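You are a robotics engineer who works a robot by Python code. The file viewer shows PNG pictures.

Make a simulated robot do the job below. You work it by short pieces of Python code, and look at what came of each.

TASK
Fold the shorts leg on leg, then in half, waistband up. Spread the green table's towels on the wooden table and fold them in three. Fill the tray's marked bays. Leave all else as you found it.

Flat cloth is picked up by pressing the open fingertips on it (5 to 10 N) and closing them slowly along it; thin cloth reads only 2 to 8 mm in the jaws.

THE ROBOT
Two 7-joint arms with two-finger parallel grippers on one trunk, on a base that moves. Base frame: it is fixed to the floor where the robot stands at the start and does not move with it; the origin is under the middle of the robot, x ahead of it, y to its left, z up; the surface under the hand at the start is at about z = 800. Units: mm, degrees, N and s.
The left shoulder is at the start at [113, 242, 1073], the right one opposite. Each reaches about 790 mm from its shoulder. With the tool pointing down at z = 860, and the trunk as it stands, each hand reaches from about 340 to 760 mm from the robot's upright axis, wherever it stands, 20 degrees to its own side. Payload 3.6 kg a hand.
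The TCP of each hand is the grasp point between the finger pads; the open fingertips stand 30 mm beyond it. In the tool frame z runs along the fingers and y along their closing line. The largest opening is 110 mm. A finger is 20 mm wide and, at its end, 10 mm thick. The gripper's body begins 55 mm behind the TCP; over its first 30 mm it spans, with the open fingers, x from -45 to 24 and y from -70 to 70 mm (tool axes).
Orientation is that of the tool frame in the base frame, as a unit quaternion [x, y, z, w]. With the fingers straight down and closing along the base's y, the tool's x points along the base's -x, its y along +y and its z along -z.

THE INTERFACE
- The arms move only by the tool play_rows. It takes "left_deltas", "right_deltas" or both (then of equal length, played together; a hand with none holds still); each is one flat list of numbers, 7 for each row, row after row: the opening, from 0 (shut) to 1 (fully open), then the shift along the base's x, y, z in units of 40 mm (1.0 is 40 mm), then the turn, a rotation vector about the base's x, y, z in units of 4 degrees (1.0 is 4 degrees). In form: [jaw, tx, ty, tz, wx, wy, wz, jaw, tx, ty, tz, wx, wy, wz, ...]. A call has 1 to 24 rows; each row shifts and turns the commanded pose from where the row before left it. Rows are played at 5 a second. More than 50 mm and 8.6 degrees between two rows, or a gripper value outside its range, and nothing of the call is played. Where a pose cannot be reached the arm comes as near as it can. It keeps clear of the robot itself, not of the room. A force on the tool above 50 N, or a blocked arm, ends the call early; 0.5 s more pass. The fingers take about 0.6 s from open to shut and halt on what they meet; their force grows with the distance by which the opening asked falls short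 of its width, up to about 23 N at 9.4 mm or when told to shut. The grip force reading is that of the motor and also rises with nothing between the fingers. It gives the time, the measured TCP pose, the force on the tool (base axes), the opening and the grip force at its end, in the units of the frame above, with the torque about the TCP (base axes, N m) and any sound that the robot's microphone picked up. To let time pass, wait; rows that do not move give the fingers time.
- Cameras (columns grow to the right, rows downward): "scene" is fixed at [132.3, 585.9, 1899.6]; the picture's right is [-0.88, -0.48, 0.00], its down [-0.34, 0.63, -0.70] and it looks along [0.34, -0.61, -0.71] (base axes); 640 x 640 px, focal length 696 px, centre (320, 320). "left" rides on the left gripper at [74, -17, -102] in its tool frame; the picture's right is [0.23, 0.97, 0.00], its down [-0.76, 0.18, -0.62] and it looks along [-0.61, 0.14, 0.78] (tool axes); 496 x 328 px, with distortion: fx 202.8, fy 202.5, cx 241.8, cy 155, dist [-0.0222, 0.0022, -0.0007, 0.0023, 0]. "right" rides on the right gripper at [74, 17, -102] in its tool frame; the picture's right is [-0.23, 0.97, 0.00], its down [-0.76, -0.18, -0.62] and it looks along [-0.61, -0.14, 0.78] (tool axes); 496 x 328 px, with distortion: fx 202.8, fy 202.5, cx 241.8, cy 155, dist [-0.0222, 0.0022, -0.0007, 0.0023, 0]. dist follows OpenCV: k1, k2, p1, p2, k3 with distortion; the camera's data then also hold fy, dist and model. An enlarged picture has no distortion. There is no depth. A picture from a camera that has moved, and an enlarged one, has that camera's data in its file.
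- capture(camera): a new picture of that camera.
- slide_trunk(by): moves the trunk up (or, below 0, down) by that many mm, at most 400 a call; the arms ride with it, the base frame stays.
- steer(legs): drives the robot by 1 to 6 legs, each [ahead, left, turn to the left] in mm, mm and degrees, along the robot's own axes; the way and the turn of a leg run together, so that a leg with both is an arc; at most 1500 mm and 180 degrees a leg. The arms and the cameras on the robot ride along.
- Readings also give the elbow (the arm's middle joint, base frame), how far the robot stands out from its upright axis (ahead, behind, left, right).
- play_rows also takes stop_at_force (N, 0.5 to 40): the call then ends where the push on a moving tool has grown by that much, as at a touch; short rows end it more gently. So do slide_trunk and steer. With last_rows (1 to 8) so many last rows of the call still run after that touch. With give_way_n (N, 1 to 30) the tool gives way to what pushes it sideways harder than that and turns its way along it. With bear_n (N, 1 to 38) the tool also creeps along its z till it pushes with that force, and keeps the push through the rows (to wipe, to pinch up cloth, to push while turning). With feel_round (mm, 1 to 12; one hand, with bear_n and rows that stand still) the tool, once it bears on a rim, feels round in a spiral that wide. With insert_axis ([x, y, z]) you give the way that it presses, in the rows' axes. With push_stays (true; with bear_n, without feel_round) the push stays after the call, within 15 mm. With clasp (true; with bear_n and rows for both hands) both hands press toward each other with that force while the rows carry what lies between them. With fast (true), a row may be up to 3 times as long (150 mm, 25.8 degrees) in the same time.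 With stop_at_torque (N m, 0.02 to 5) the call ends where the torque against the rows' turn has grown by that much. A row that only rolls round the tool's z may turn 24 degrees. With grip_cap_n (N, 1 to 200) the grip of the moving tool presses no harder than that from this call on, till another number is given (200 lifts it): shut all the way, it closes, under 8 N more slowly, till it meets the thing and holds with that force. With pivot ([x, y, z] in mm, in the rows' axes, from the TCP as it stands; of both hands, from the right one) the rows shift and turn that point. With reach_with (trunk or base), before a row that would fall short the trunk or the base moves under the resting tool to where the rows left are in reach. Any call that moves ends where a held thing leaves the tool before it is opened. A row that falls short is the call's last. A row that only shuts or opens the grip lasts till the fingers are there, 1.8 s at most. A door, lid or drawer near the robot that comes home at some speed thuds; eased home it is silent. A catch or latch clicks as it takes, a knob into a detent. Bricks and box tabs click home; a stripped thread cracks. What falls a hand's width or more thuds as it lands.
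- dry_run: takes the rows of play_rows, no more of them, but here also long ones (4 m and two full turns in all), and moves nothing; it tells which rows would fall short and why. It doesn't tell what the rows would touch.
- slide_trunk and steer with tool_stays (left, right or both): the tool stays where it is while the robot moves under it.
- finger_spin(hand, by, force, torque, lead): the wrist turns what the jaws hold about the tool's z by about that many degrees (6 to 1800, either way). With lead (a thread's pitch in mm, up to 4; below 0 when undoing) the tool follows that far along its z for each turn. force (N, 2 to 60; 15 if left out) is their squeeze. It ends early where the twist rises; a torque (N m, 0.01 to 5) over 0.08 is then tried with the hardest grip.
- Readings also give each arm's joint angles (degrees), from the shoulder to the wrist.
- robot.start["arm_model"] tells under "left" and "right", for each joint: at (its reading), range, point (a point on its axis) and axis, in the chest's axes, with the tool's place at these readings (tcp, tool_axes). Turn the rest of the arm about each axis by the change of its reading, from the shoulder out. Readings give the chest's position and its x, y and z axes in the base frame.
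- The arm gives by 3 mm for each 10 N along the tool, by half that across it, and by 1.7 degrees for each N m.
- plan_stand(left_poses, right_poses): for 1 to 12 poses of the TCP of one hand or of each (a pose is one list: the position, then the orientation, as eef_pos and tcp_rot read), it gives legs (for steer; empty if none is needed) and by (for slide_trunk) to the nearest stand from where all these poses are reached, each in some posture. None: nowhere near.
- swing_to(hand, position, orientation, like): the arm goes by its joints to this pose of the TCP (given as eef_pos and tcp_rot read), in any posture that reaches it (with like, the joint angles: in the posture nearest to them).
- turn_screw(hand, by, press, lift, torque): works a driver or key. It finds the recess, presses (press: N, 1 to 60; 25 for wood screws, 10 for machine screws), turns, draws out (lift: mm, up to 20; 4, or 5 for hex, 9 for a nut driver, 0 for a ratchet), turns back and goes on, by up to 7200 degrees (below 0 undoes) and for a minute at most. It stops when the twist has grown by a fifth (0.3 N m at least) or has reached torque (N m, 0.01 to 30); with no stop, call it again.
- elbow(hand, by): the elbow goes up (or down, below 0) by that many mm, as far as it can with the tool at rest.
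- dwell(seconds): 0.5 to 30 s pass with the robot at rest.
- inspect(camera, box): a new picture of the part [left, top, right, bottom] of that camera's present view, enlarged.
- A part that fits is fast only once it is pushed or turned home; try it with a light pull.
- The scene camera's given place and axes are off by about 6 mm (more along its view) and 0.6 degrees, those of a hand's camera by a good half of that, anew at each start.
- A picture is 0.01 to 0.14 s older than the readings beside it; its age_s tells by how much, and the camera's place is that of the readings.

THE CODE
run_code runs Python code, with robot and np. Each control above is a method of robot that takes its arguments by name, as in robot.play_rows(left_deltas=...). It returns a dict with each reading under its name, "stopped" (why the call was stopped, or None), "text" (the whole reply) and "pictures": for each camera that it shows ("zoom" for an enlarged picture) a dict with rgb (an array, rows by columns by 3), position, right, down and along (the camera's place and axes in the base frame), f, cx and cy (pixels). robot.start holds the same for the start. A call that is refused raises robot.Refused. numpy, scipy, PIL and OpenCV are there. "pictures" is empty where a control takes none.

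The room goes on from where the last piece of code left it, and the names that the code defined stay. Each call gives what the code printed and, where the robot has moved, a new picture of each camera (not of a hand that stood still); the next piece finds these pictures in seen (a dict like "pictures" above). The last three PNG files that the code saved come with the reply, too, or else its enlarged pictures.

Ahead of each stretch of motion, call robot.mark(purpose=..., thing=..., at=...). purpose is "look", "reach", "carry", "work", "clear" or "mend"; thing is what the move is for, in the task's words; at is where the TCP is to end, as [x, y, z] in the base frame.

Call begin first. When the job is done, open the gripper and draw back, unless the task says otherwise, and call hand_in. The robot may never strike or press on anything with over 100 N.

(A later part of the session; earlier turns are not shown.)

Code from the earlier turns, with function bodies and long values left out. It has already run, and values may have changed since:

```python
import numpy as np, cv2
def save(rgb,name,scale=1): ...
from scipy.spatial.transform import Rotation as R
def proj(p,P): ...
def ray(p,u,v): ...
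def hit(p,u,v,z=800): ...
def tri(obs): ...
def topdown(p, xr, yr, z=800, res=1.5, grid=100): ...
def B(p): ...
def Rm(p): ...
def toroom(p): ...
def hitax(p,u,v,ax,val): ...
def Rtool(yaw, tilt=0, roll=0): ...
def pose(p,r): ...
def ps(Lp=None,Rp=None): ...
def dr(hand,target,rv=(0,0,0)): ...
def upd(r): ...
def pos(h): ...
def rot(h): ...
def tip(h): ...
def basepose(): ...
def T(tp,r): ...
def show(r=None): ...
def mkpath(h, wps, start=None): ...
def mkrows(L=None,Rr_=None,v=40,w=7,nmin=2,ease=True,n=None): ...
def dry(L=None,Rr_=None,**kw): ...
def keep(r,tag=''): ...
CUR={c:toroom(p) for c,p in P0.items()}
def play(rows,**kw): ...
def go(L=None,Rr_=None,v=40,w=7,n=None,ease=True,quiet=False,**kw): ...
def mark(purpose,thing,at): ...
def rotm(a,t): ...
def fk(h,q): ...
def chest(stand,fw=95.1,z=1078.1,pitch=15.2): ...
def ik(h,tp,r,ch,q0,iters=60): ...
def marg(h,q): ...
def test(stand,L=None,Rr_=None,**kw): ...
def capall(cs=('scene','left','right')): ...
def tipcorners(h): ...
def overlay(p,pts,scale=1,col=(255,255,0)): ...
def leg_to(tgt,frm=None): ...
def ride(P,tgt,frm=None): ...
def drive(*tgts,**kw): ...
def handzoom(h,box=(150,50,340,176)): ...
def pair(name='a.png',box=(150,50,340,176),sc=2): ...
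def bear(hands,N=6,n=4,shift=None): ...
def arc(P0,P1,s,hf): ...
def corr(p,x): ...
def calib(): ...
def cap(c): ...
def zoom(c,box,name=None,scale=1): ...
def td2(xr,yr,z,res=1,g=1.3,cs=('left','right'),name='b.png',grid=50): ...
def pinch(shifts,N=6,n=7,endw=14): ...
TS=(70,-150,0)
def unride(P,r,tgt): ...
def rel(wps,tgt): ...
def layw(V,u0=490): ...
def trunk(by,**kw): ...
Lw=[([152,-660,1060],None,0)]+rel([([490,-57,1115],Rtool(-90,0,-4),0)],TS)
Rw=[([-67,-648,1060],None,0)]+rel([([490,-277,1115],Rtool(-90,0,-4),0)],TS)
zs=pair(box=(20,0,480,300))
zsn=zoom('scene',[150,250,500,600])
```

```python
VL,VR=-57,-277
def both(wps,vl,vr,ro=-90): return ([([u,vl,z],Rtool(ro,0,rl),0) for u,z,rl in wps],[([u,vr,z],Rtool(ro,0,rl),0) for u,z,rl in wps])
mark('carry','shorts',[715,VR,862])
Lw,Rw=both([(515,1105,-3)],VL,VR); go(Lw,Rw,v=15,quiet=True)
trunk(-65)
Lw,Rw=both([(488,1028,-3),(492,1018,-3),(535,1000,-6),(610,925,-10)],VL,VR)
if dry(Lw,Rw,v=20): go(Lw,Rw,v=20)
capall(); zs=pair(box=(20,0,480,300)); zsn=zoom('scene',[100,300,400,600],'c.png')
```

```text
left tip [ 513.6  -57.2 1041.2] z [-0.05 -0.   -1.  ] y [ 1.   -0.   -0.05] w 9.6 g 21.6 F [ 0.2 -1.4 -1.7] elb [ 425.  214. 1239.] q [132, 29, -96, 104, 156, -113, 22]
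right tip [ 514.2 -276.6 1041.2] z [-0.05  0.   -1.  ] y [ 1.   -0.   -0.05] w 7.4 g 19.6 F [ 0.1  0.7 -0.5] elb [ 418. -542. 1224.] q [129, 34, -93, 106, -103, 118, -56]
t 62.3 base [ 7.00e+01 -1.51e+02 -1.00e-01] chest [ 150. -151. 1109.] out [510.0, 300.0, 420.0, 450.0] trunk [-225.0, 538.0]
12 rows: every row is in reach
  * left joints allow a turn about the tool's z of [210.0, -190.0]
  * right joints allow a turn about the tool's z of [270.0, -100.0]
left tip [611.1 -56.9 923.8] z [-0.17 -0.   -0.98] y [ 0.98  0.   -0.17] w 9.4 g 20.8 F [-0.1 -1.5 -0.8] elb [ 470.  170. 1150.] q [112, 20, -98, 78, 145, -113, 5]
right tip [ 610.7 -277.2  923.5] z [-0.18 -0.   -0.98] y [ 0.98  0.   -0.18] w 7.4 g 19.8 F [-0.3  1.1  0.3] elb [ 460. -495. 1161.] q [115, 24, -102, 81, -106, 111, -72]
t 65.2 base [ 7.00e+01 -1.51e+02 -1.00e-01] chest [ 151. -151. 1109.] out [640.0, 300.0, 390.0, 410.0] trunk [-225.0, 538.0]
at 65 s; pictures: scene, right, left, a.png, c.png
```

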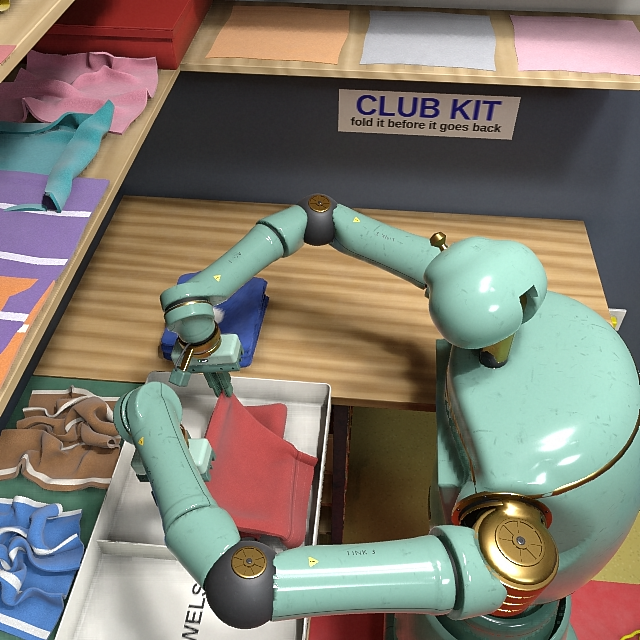

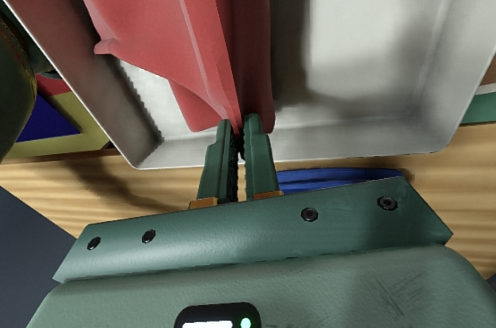

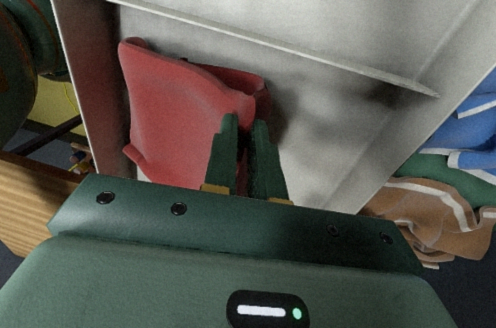

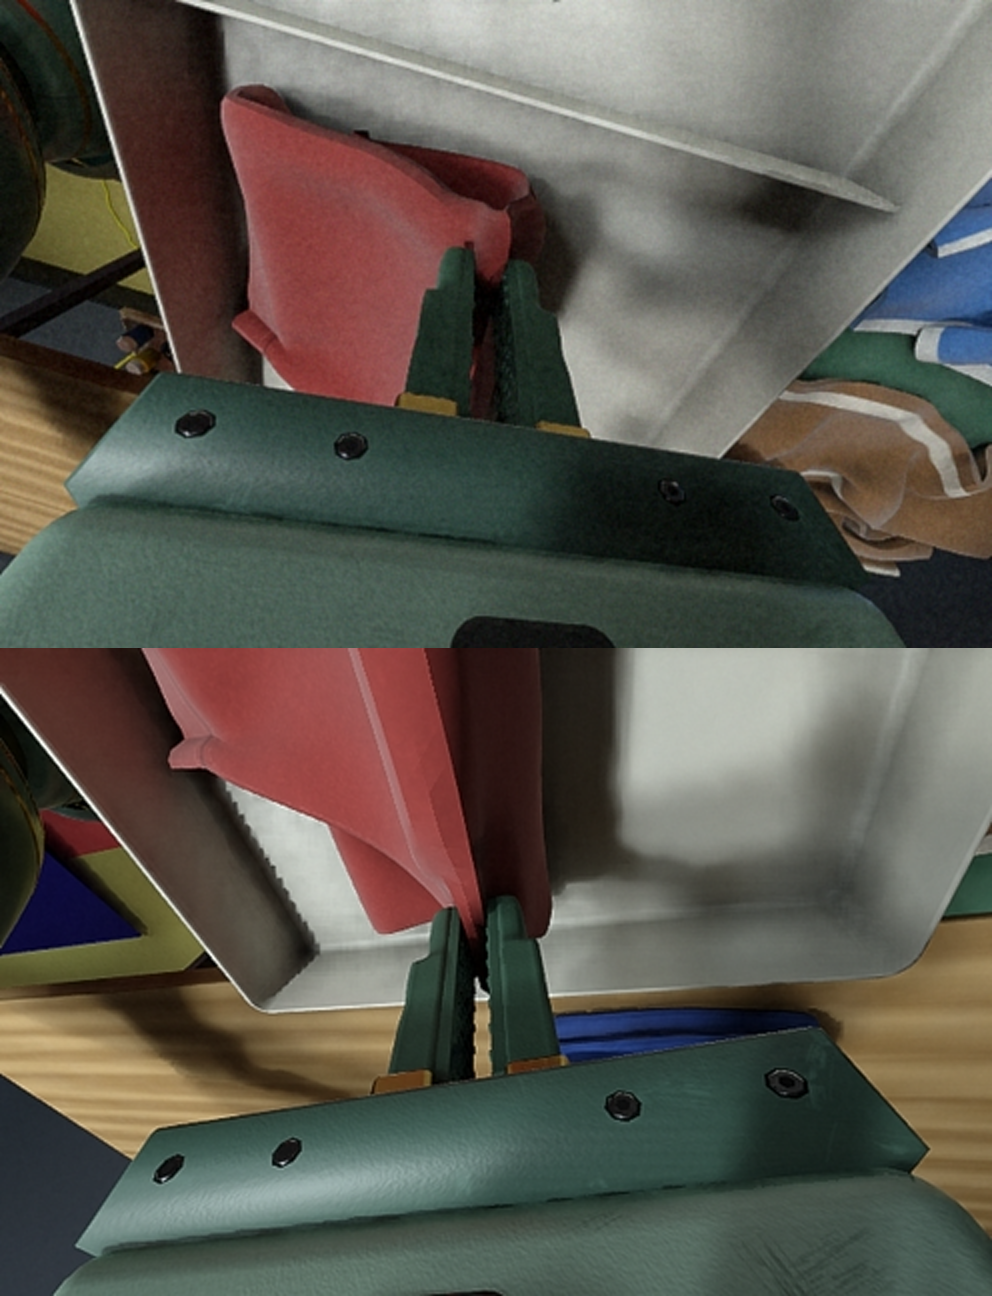

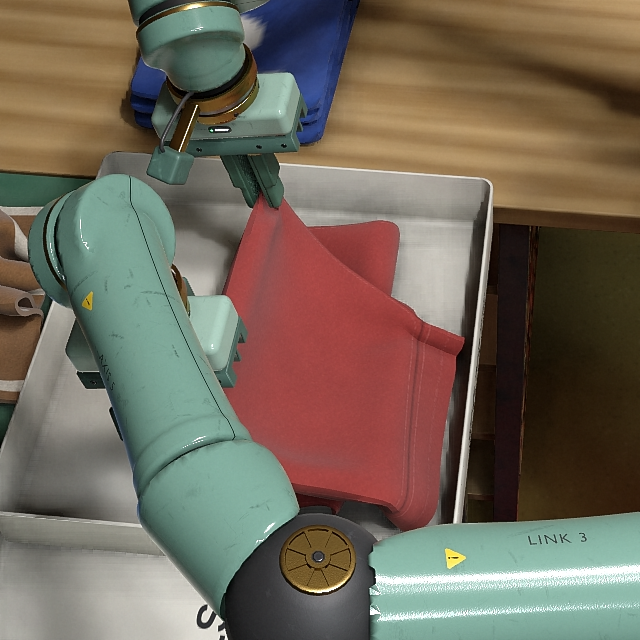

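```python
print(hit(zs[1],378/2,284/2,812).round(),hit(zs[0],360/2,135/2,812).round(),hit(zsn,395,224,815).round())
Lw,Rw=both([(675,868,-13),(722,830,-12)],VL,VR)
if dry(Lw,Rw,v=18):
    go(Lw,Rw,v=18)
capall(); zs=pair(box=(20,0,480,300)); zsn=zoom('scene',[100,300,400,600],'c.png')
```

```text
[ 495. -346.  812.] [519. -58. 812.] [ 509. -346.  815.]
11 rows: left hand would fall short: row 9, 10, 11 (row 9: the arm is stretched; short by 4.0 mm and 0.0 degrees; the last pose is in reach with the trunk moved by -150.0 mm; with reach_with the robot looks for a place from which the rows are in reach)
right hand would fall short: row 10, 11 (row 10: the arm is stretched; short by 6.0 mm and 0.0 degrees; the last pose is in reach with the trunk moved by -150.0 mm; with reach_with the robot looks for a place from which the rows are in reach)
at 65 s; pictures: scene, a.png, c.png
```

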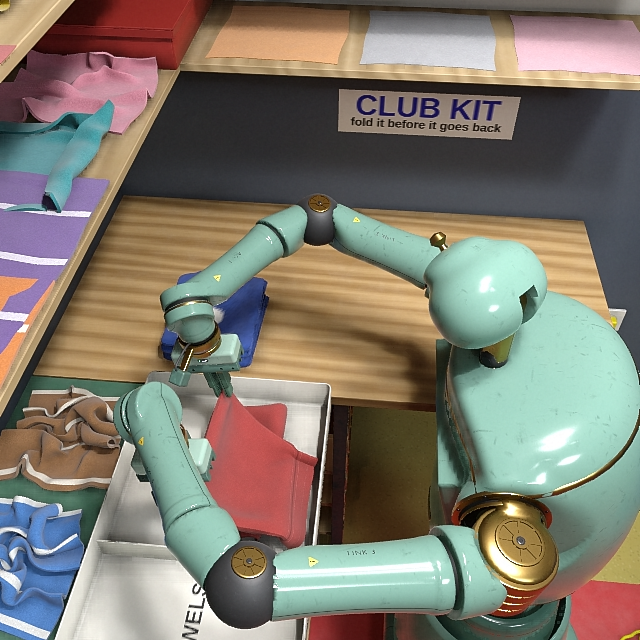

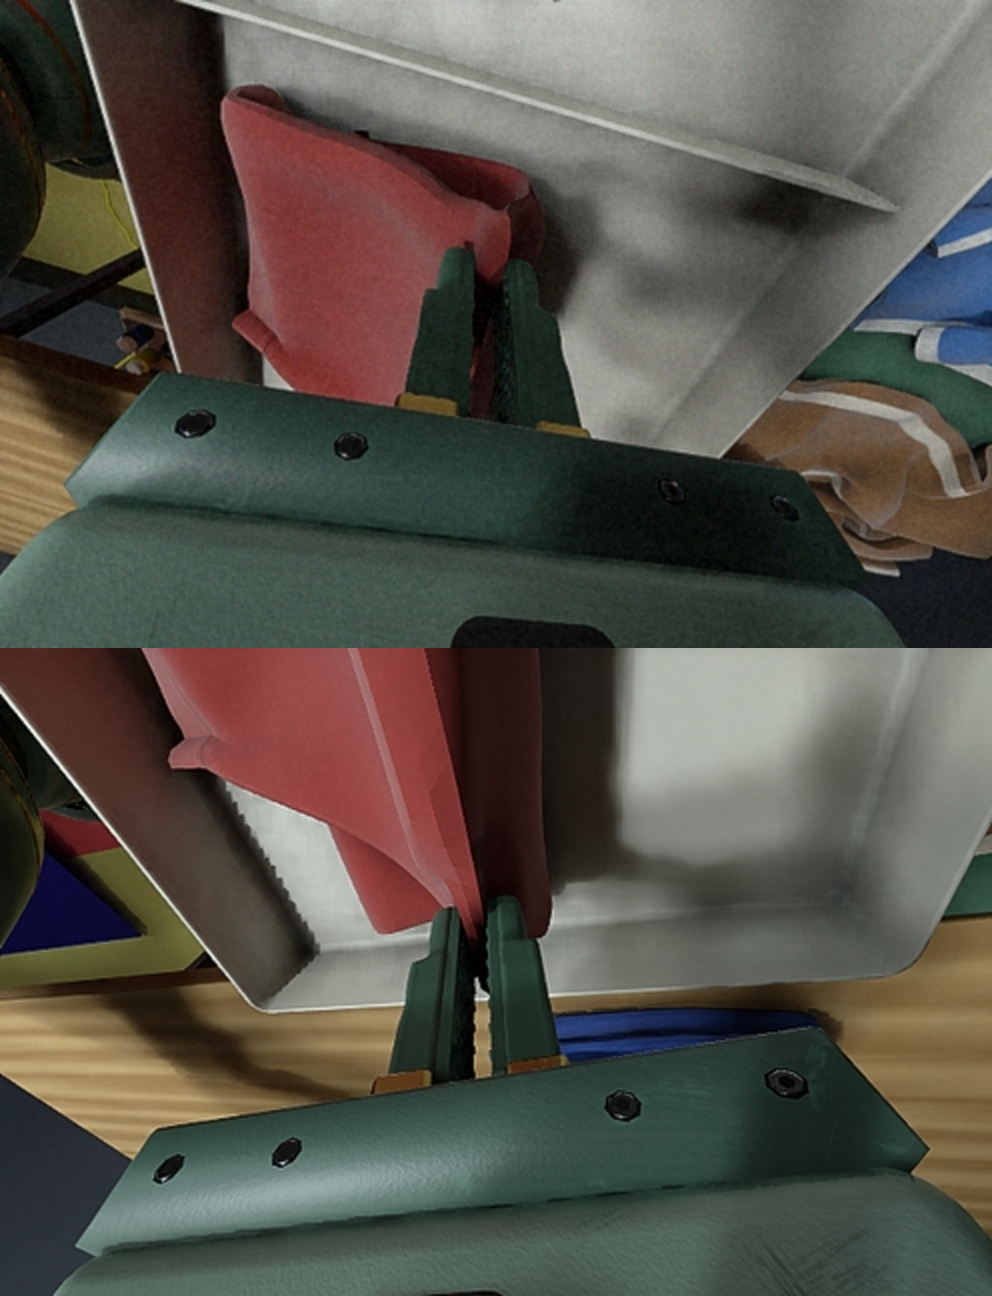

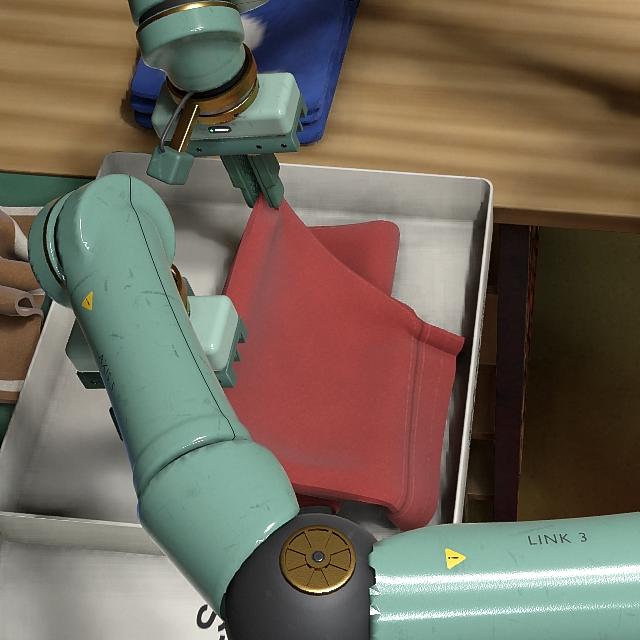

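```python
for rl in(-5,-2,2):
    Lw,Rw=both([(675,868,-9),(724,830,rl)],VL,VR)
    if dry(Lw,Rw,v=18): break
else: raise SystemExit
go(Lw,Rw,v=18)
capall(); zs=pair(box=(20,0,480,300)); zsn=zoom('scene',[100,300,400,600],'c.png')
```

```text
11 rows: every row is in reach
  * left joints allow a turn about the tool's z of [150.0, -210.0]
  * right joints allow a turn about the tool's z of [270.0, -80.0]
left tip [723.7 -57.  829.6] z [-0.09  0.   -1.  ] y [ 1.   -0.   -0.09] w 9.6 g 20.9 F [-0.2 -1.3  0. ] elb [ 480.   61. 1080.] q [98, 0, -94, 30, 127, -107, -26]
right tip [ 723.9 -277.   830. ] z [-0.08  0.   -1.  ] y [ 1.   -0.   -0.08] w 7.4 g 20.0 F [-0.5  0.6  1.5] elb [ 481. -397. 1095.] q [102, 6, -106, 37, -107, 101, -91]
t 68.1 base [ 7.00e+01 -1.51e+02 -1.00e-01] chest [ 150. -151. 1112.] out [730.0, 300.0, 300.0, 320.0] trunk [-225.0, 538.0]
at 68 s; pictures: scene, right, left, a.png, c.png
```

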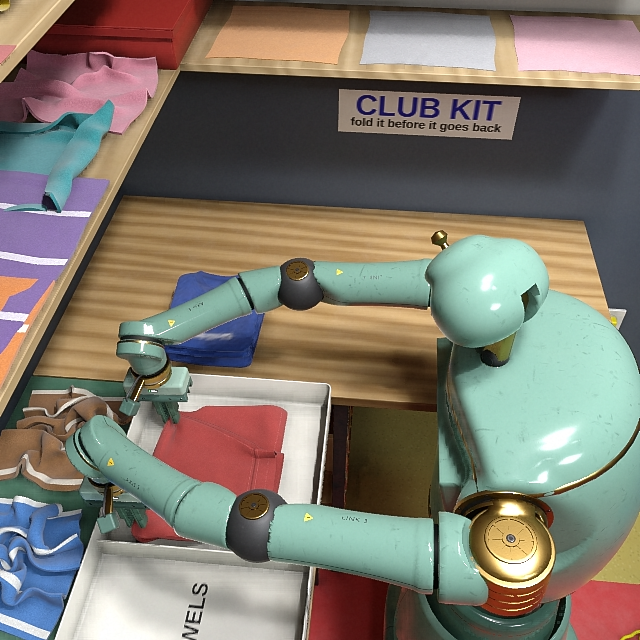

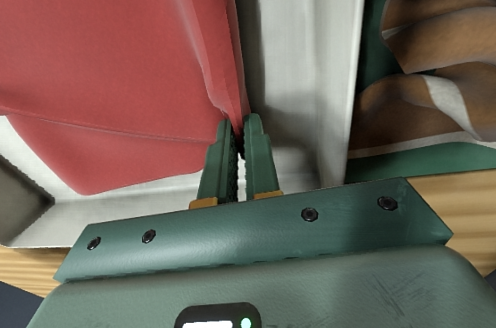

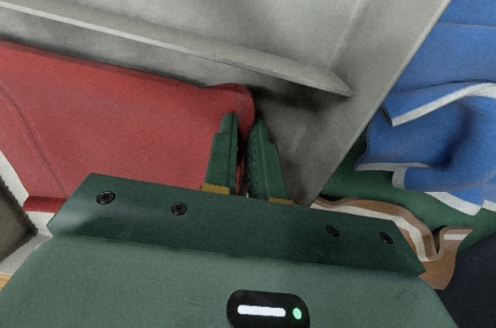

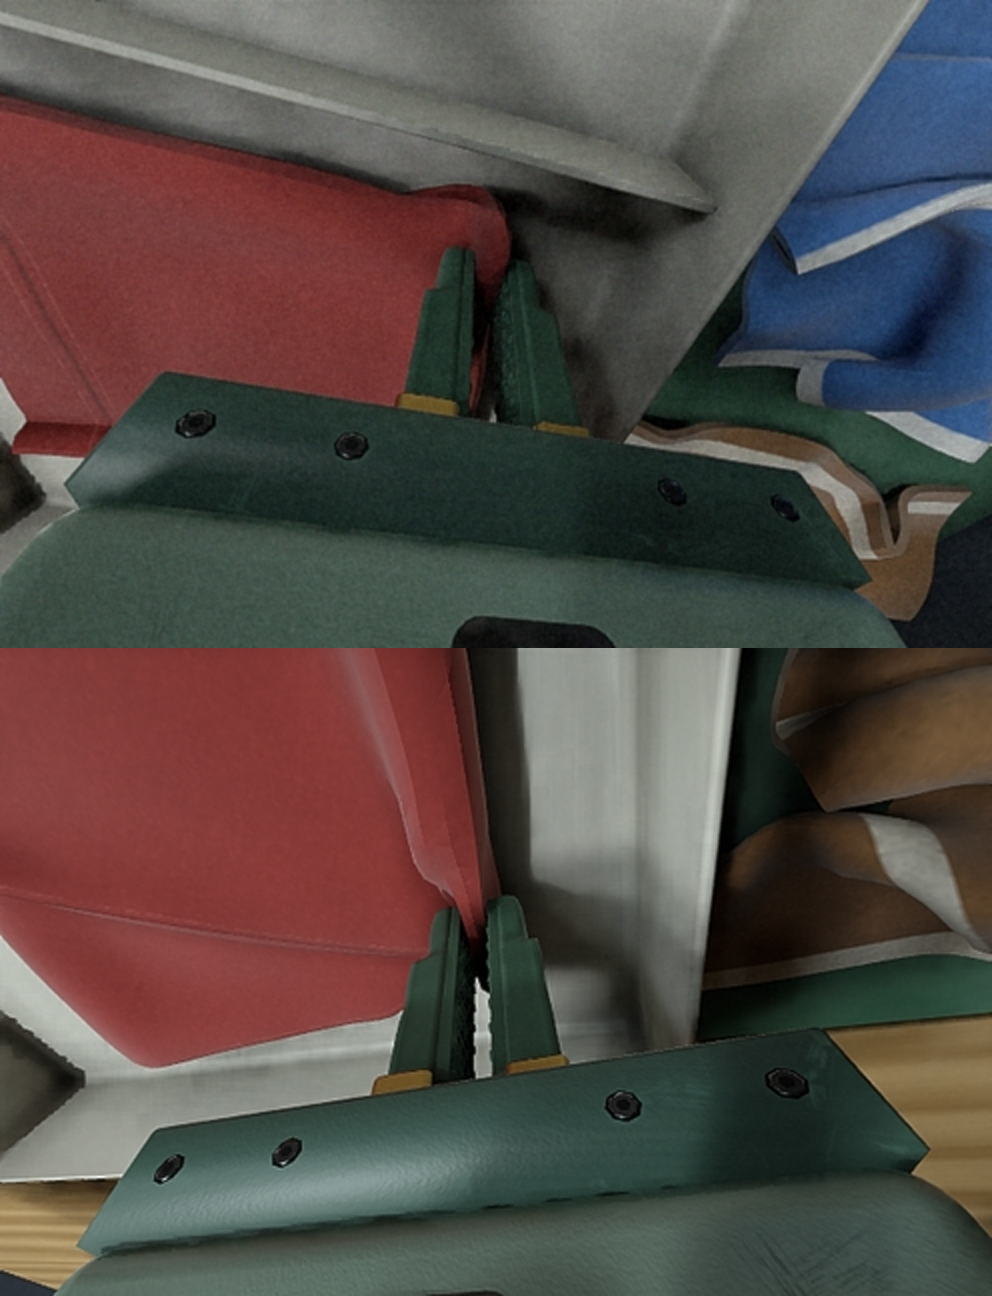

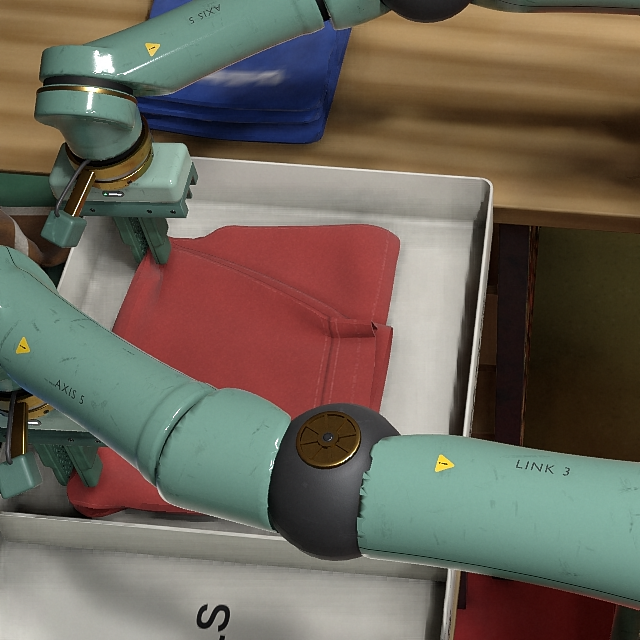

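```python
mark('clear','shorts',[735,VR,935])
go([([728,VL,830],Rtool(-90,0,-2),36),([735,VL-8,870],Rtool(-88,0,4),40),([745,VL-25,925],Rtool(-80,0,14),44)],[([728,VR,830],Rtool(-90,0,-2),36),([735,VR-5,870],Rtool(-90,0,4),40),([745,VR-10,925],Rtool(-90,0,14),44)],v=20,w=5,n=10)
capall(); td2((650,1100),(-420,130),812,res=0.7,cs=('left','right'),g=1.3)
zs=pair(box=(200,0,496,196)); zsn=zoom('scene',[100,360,340,600],'c.png')
```

```text
* left joints allow a turn about the tool's z of [170.0, -190.0]
  * right joints allow a turn about the tool's z of [260.0, -100.0]
left tip [745.6 -81.6 925.1] z [ 0.24  0.04 -0.97] y [0.96 0.17 0.24] w 43.5 g 0.0 F [-0.2 -0.4 -0.1] elb [ 480.  105. 1144.] q [111, 8, -99, 57, 118, -97, -1]
right tip [ 745.3 -287.4  924.8] z [ 0.24 -0.   -0.97] y [ 0.97 -0.    0.24] w 42.2 g 0.1 F [ 0.2  0.3 -0.5] elb [ 468. -471. 1154.] q [113, 20, -102, 67, -115, 90, -70]
t 70.4 base [ 7.00e+01 -1.51e+02 -1.00e-01] chest [ 150. -151. 1111.] out [720.0, 300.0, 330.0, 390.0] trunk [-225.0, 538.0]
at 70 s; pictures: scene, right, left, b.png, a.png, c.png
```

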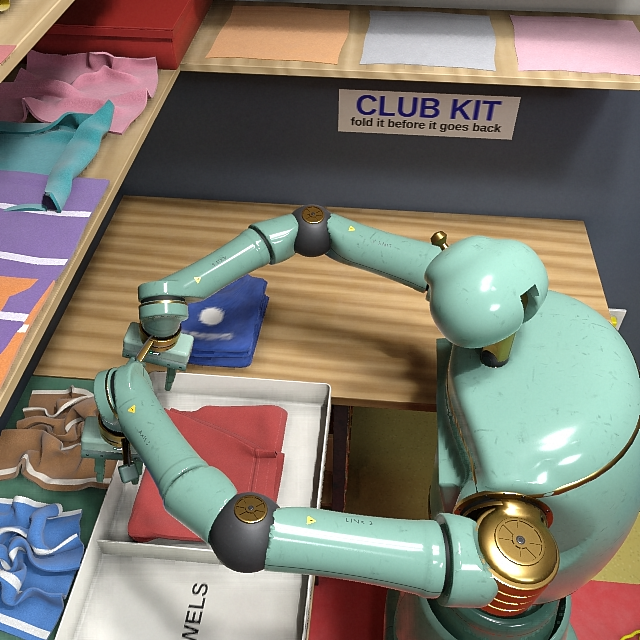

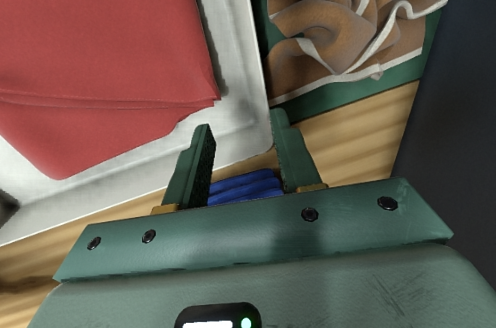

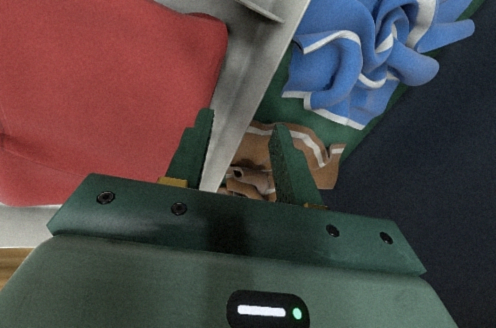

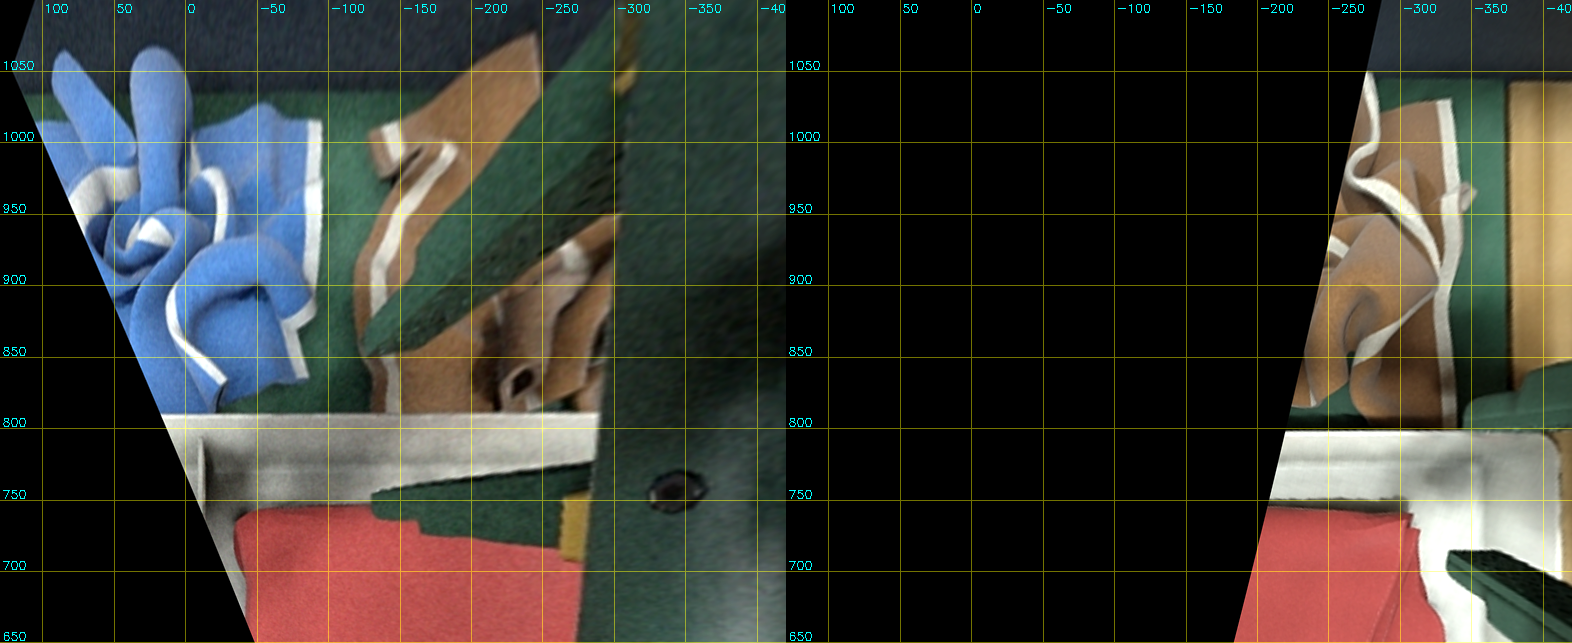

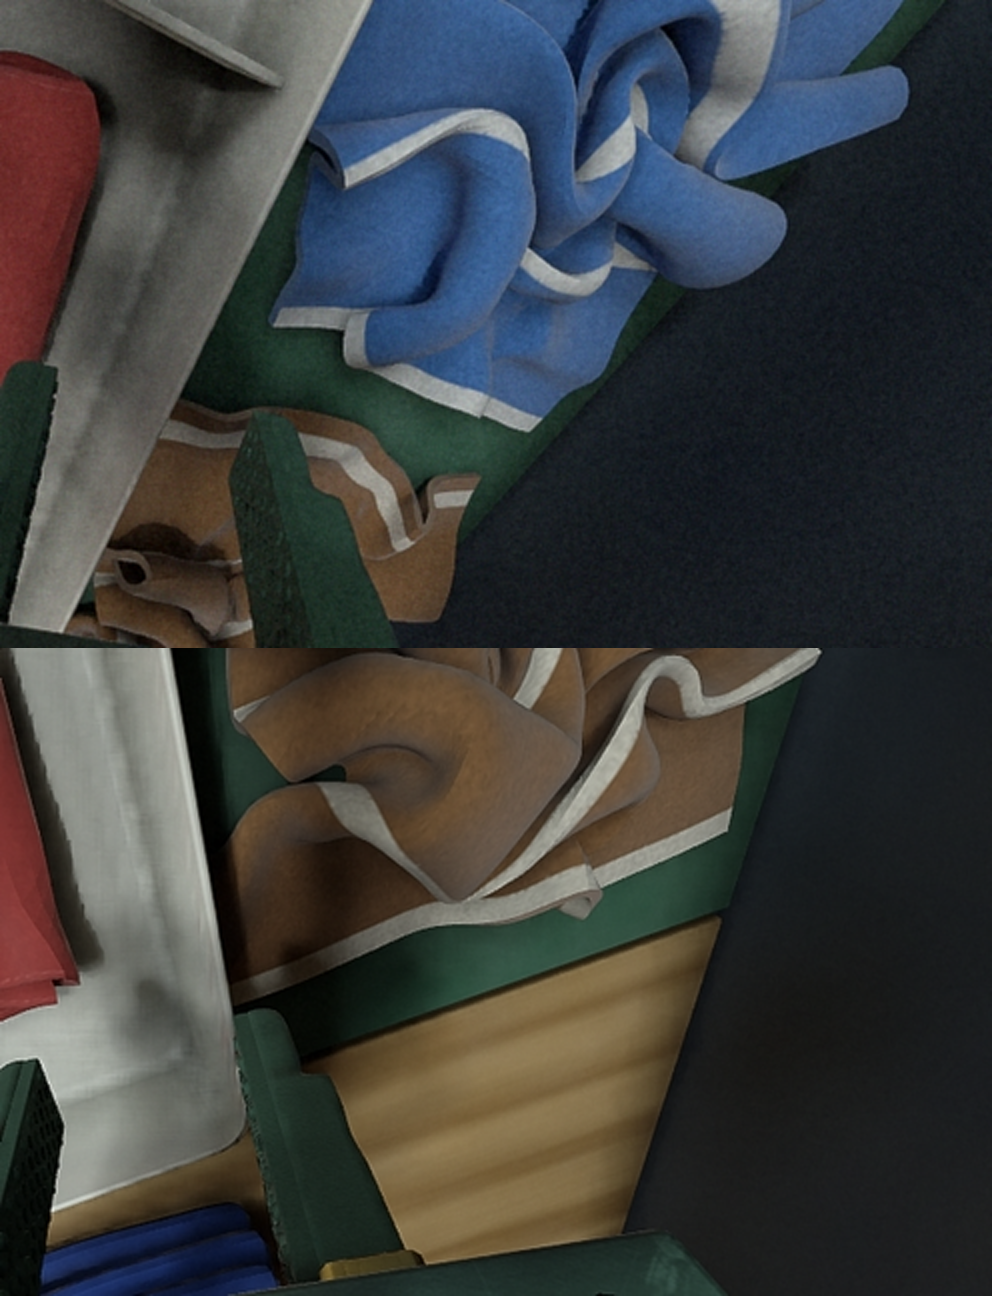

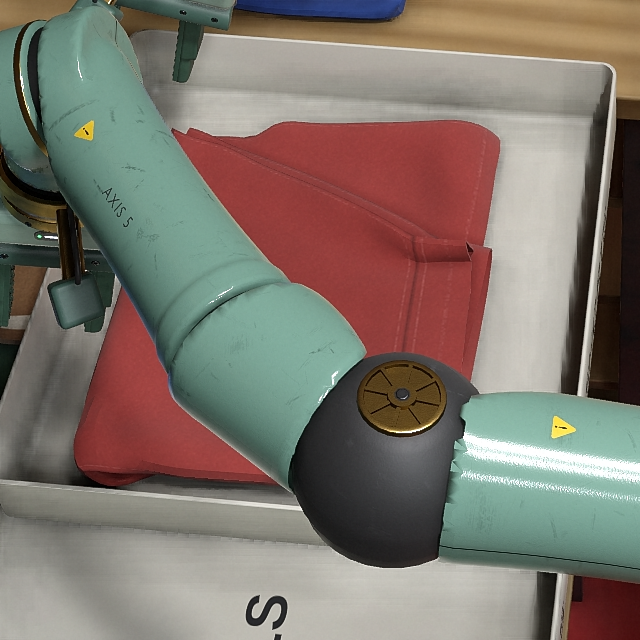

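```python
Sc=CUR['scene']
print('shelf back',hitax(Sc,430,8,1,-1040).round(),[ (z,hit(Sc,180,71,z).round(),hit(Sc,400,84,z).round()) for z in(1280,1300,1320)])
GS=(135,-135,-6)
def Rf(hd,lean=0,out=0):
    # camera on the far side; lean>0: fingers point ahead; out>0: fingers point to the left
    return R.from_euler('z',hd,degrees=True)*R.from_euler('y',-lean,degrees=True)*R.from_euler('x',out,degrees=True)*Rtool(-180)
print(Rf(0,10,5).apply([0,0,1]))
mark('reach','brown towel',ride(pos('right'),GS))
drive(GS)
Lw=[([812,-138,890],Rf(0,10,-4),44)];Rw=[([812,-326,890],Rf(0,10,4),44)]
if dry(Lw,Rw,w=8):
    mark('reach','brown towel',T(*Rw[-1][:2])); go(Lw,Rw,w=8)
capall(); td2((700,1000),(-420,-40),806,res=0.55,cs=('left','right'),g=1.3)
zs=pair(box=(100,0,400,196))
```

```text
shelf back [  277. -1040.  1325.] [(1280, array([ 764., -788., 1280.]), array([ 331., -778., 1280.])), (1300, array([ 751., -747., 1300.]), array([ 331., -737., 1300.])), (1320, array([ 737., -706., 1320.]), array([ 332., -696., 1320.]))]
[ 0.17298739  0.08715574 -0.98106026]
left tip [ 814.4 -132.2  924.9] z [ 0.24  0.02 -0.97] y [0.97 0.07 0.24] w 43.5 g 0.1 F [ 0.1 -0.3 -0.3] elb [ 569.   80. 1144.] q [111, 8, -99, 57, 118, -97, -1]
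right tip [ 793.3 -336.7  924.5] z [ 0.24 -0.03 -0.97] y [ 0.96 -0.1   0.24] w 42.2 g 0.0 F [ 0.6  0.1 -0.4] elb [ 499. -492. 1154.] q [113, 20, -102, 67, -115, 90, -70]
t 72.2 base [ 132.6 -133.    -6.1] chest [ 215. -142. 1111.] out [720.0, 330.0, 330.0, 390.0] trunk [-224.0, 539.0]
14 rows: every row is in reach
  * left joints allow a turn about the tool's z of [70.0, -290.0]
  * right joints allow a turn about the tool's z of [180.0, -170.0]
left tip [ 811.6 -138.3  890.1] z [ 0.17 -0.08 -0.98] y [-0.01 -1.    0.07] w 43.5 g 0.1 F [-0.1 -0.2 -0.2] elb [ 571.   86. 1095.] q [100, 9, -84, 55, 111, -100, -98]
right tip [ 812.2 -325.8  889.4] z [ 0.17  0.07 -0.98] y [ 0.01 -1.   -0.07] w 42.2 g 0.0 F [ 0.3  0.9 -0.3] elb [ 512. -465. 1113.] q [104, 14, -94, 51, -117, 93, 3]
t 75.5 base [ 132.5 -133.    -6.1] chest [ 215. -142. 1110.] out [770.0, 330.0, 330.0, 360.0] trunk [-224.0, 539.0]
at 75 s; pictures: scene, right, left, b.png, a.png
```

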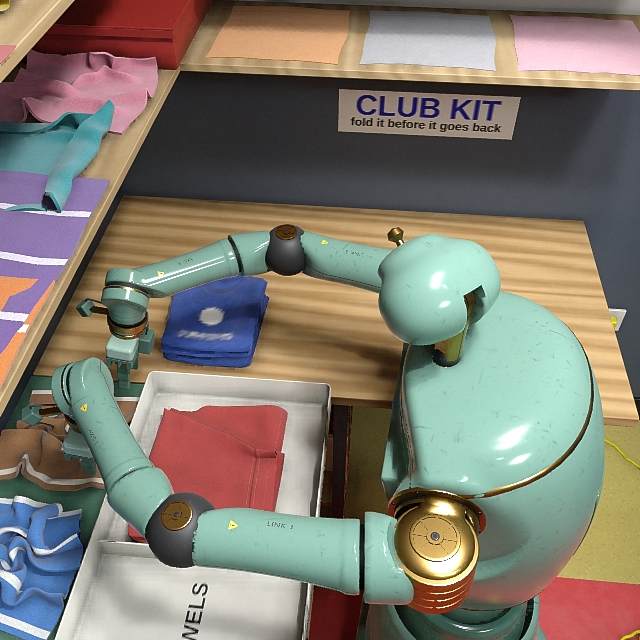

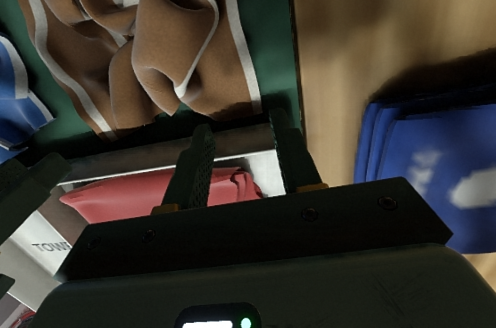

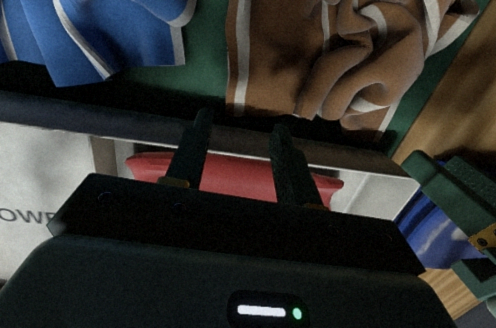

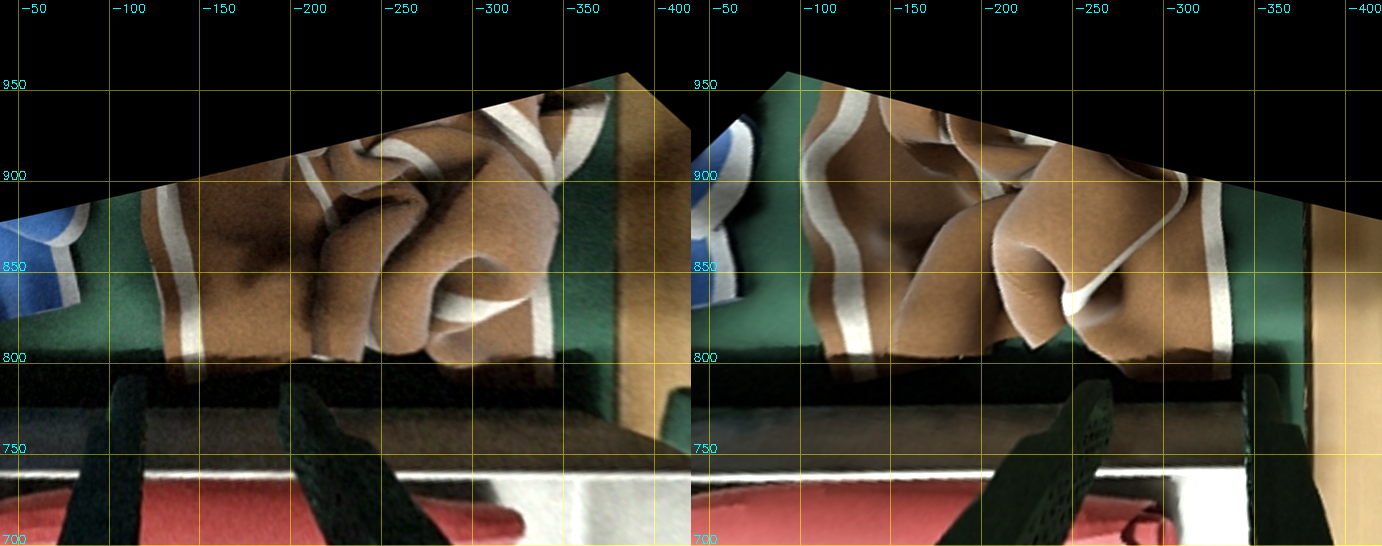

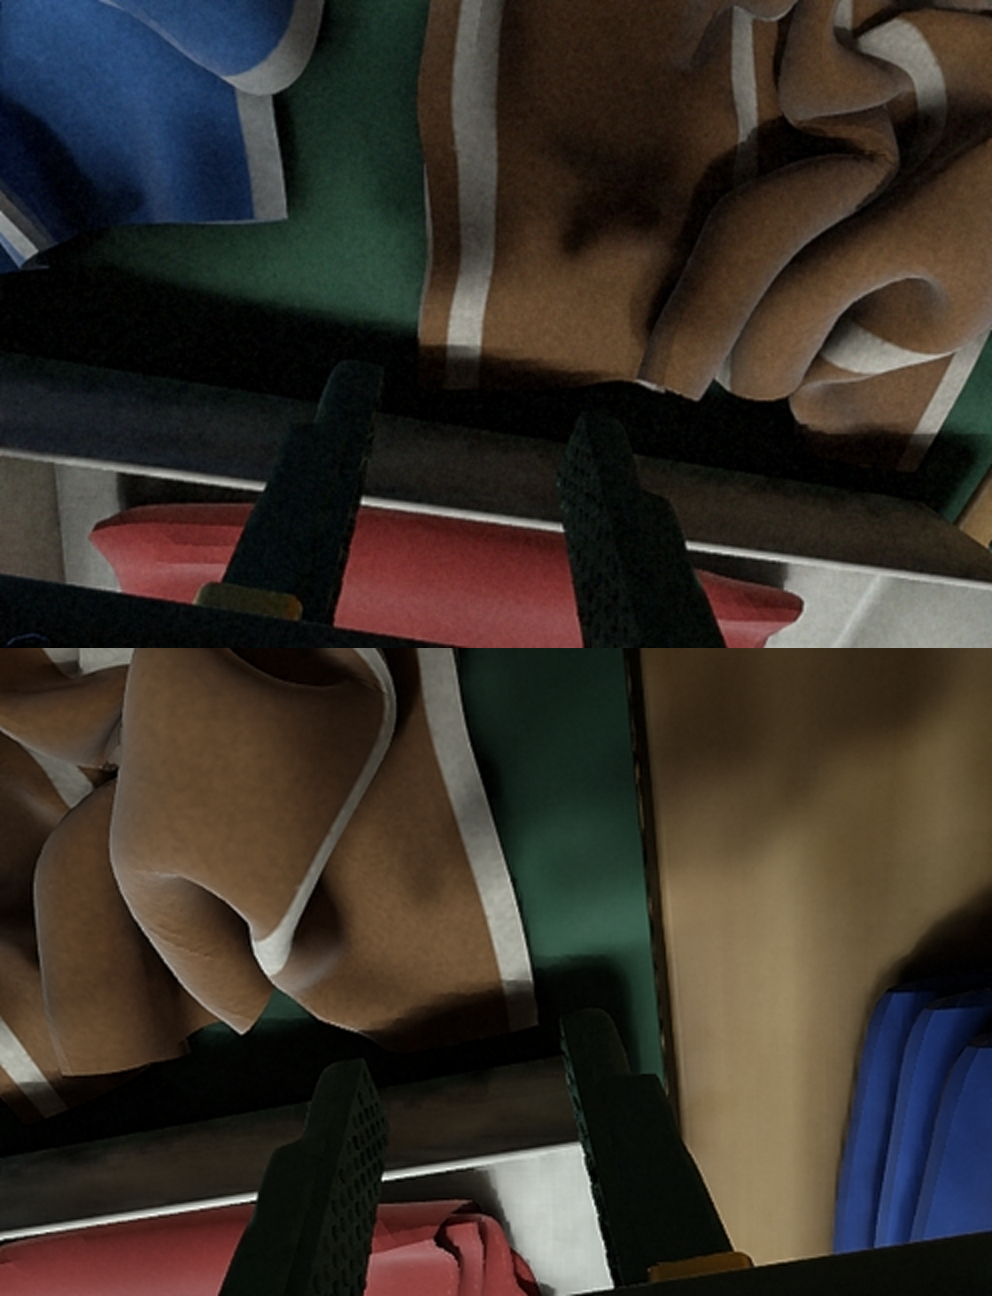

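```python
Lw=[([811,-148,845],None,40),([810,-149,811],None,40)];Rw=[([811,-322,845],None,40),([810,-321,811],None,40)]
if dry(Lw,Rw,v=25):
    mark('reach','brown towel',T(Rw[-1][0],rot('right'))); go(Lw,Rw,v=25,quiet=True)
    r=bear(['left','right'],6,4); show(r)
    zs=pair(box=(150,50,340,176))
```

```text
6 rows: every row is in reach
  * left_mean force [-0.49, 0.22, 2.38]
  * right_mean force [-0.44, -0.49, 2.91]
  * left joints allow a turn about the tool's z of [70.0, -280.0]
  * right joints allow a turn about the tool's z of [170.0, -180.0]
left tip [ 810.6 -149.   807.4] z [ 0.17 -0.07 -0.98] y [-0.01 -1.    0.07] w 40.8 g 0.6 F [-1.3  1.3  6.3] elb [ 565.   65. 1054.] q [93, 5, -88, 49, 103, -90, -104]
right tip [ 810.3 -321.6  808.6] z [ 0.18  0.07 -0.98] y [ 0.01 -1.   -0.07] w 39.4 g 0.4 F [-1.6 -0.6  6.1] elb [ 511. -456. 1067.] q [96, 13, -94, 48, -118, 84, 6]
t 78.1 base [ 132.5 -133.    -6. ] chest [ 213. -142. 1112.] out [770.0, 330.0, 310.0, 350.0] trunk [-224.0, 539.0]
at 78 s; pictures: scene, right, left, a.png
```

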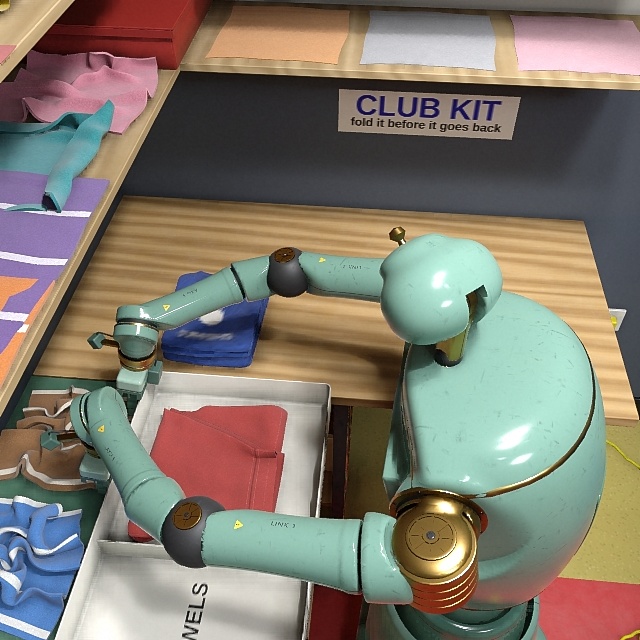

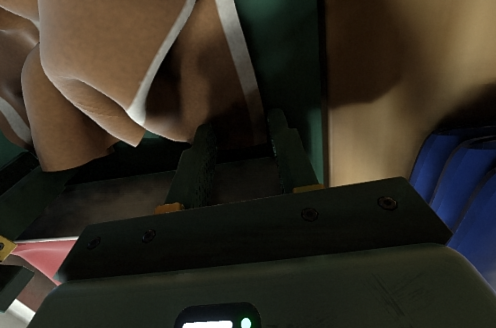

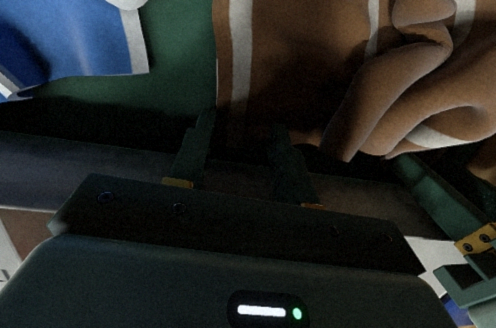

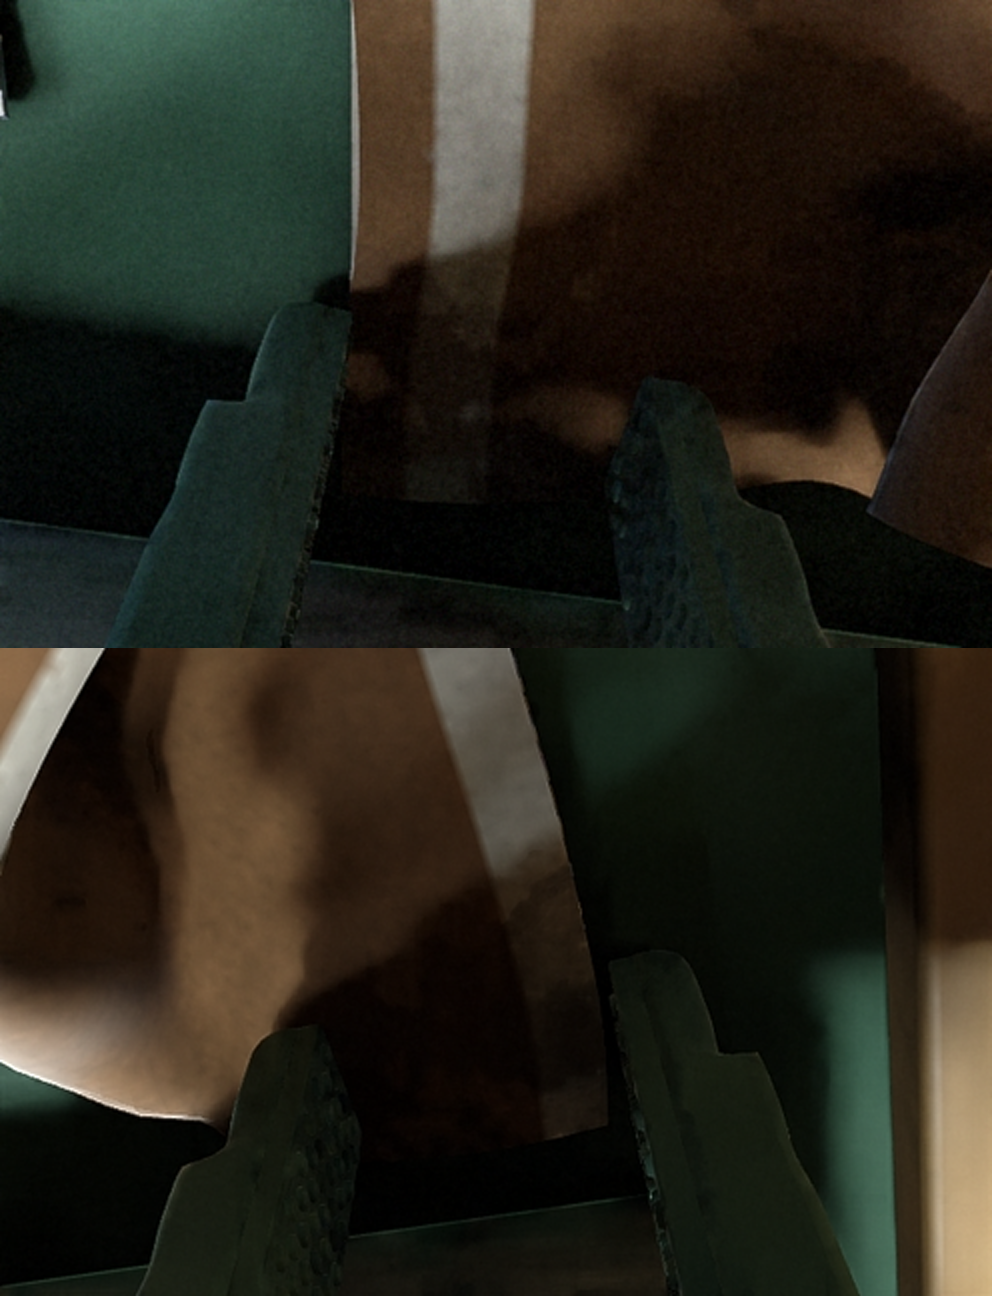

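```python
mark('work','brown towel',pos('right'))
r=pinch({'left':[0,0,0],'right':[0,0,0]},N=6,n=5,endw=14); show(r)
def pair(name='a.png',box=(150,50,340,176),sc=2,gam=0.7):
    zs=[zoom(h,box) for h in('left','right')]
    im=np.vstack([cv2.resize(z['rgb'],None,fx=sc,fy=sc,interpolation=cv2.INTER_CUBIC) for z in zs])
    save((255*(im/255.)**gam).astype(np.uint8),name); return zs
zs=pair(box=(150,50,340,176),gam=0.55)
```

```text
* left_mean force [-0.35, 0.34, 5.9]
  * right_mean force [-1.65, 2.94, 6.08]
  * left joints allow a turn about the tool's z of [70.0, -280.0]
  * right joints allow a turn about the tool's z of [170.0, -180.0]
left tip [ 810.8 -149.1  807.1] z [ 0.18 -0.07 -0.98] y [-0.01 -1.    0.07] w 6.1 g 4.9 F [-0.2  0.3  6. ] elb [ 565.   66. 1054.] q [93, 6, -88, 49, 102, -89, -103]
right tip [ 810.  -318.2  809.1] z [ 0.17  0.07 -0.98] y [ 0.02 -1.   -0.07] w 8.0 g 5.6 F [-0.8  4.1  5.9] elb [ 512. -453. 1067.] q [96, 12, -93, 48, -118, 84, 5]
t 84.4 base [ 132.5 -133.    -6. ] chest [ 213. -141. 1111.] out [770.0, 330.0, 310.0, 340.0] trunk [-224.0, 539.0]
at 84 s; pictures: scene, right, left, a.png
```

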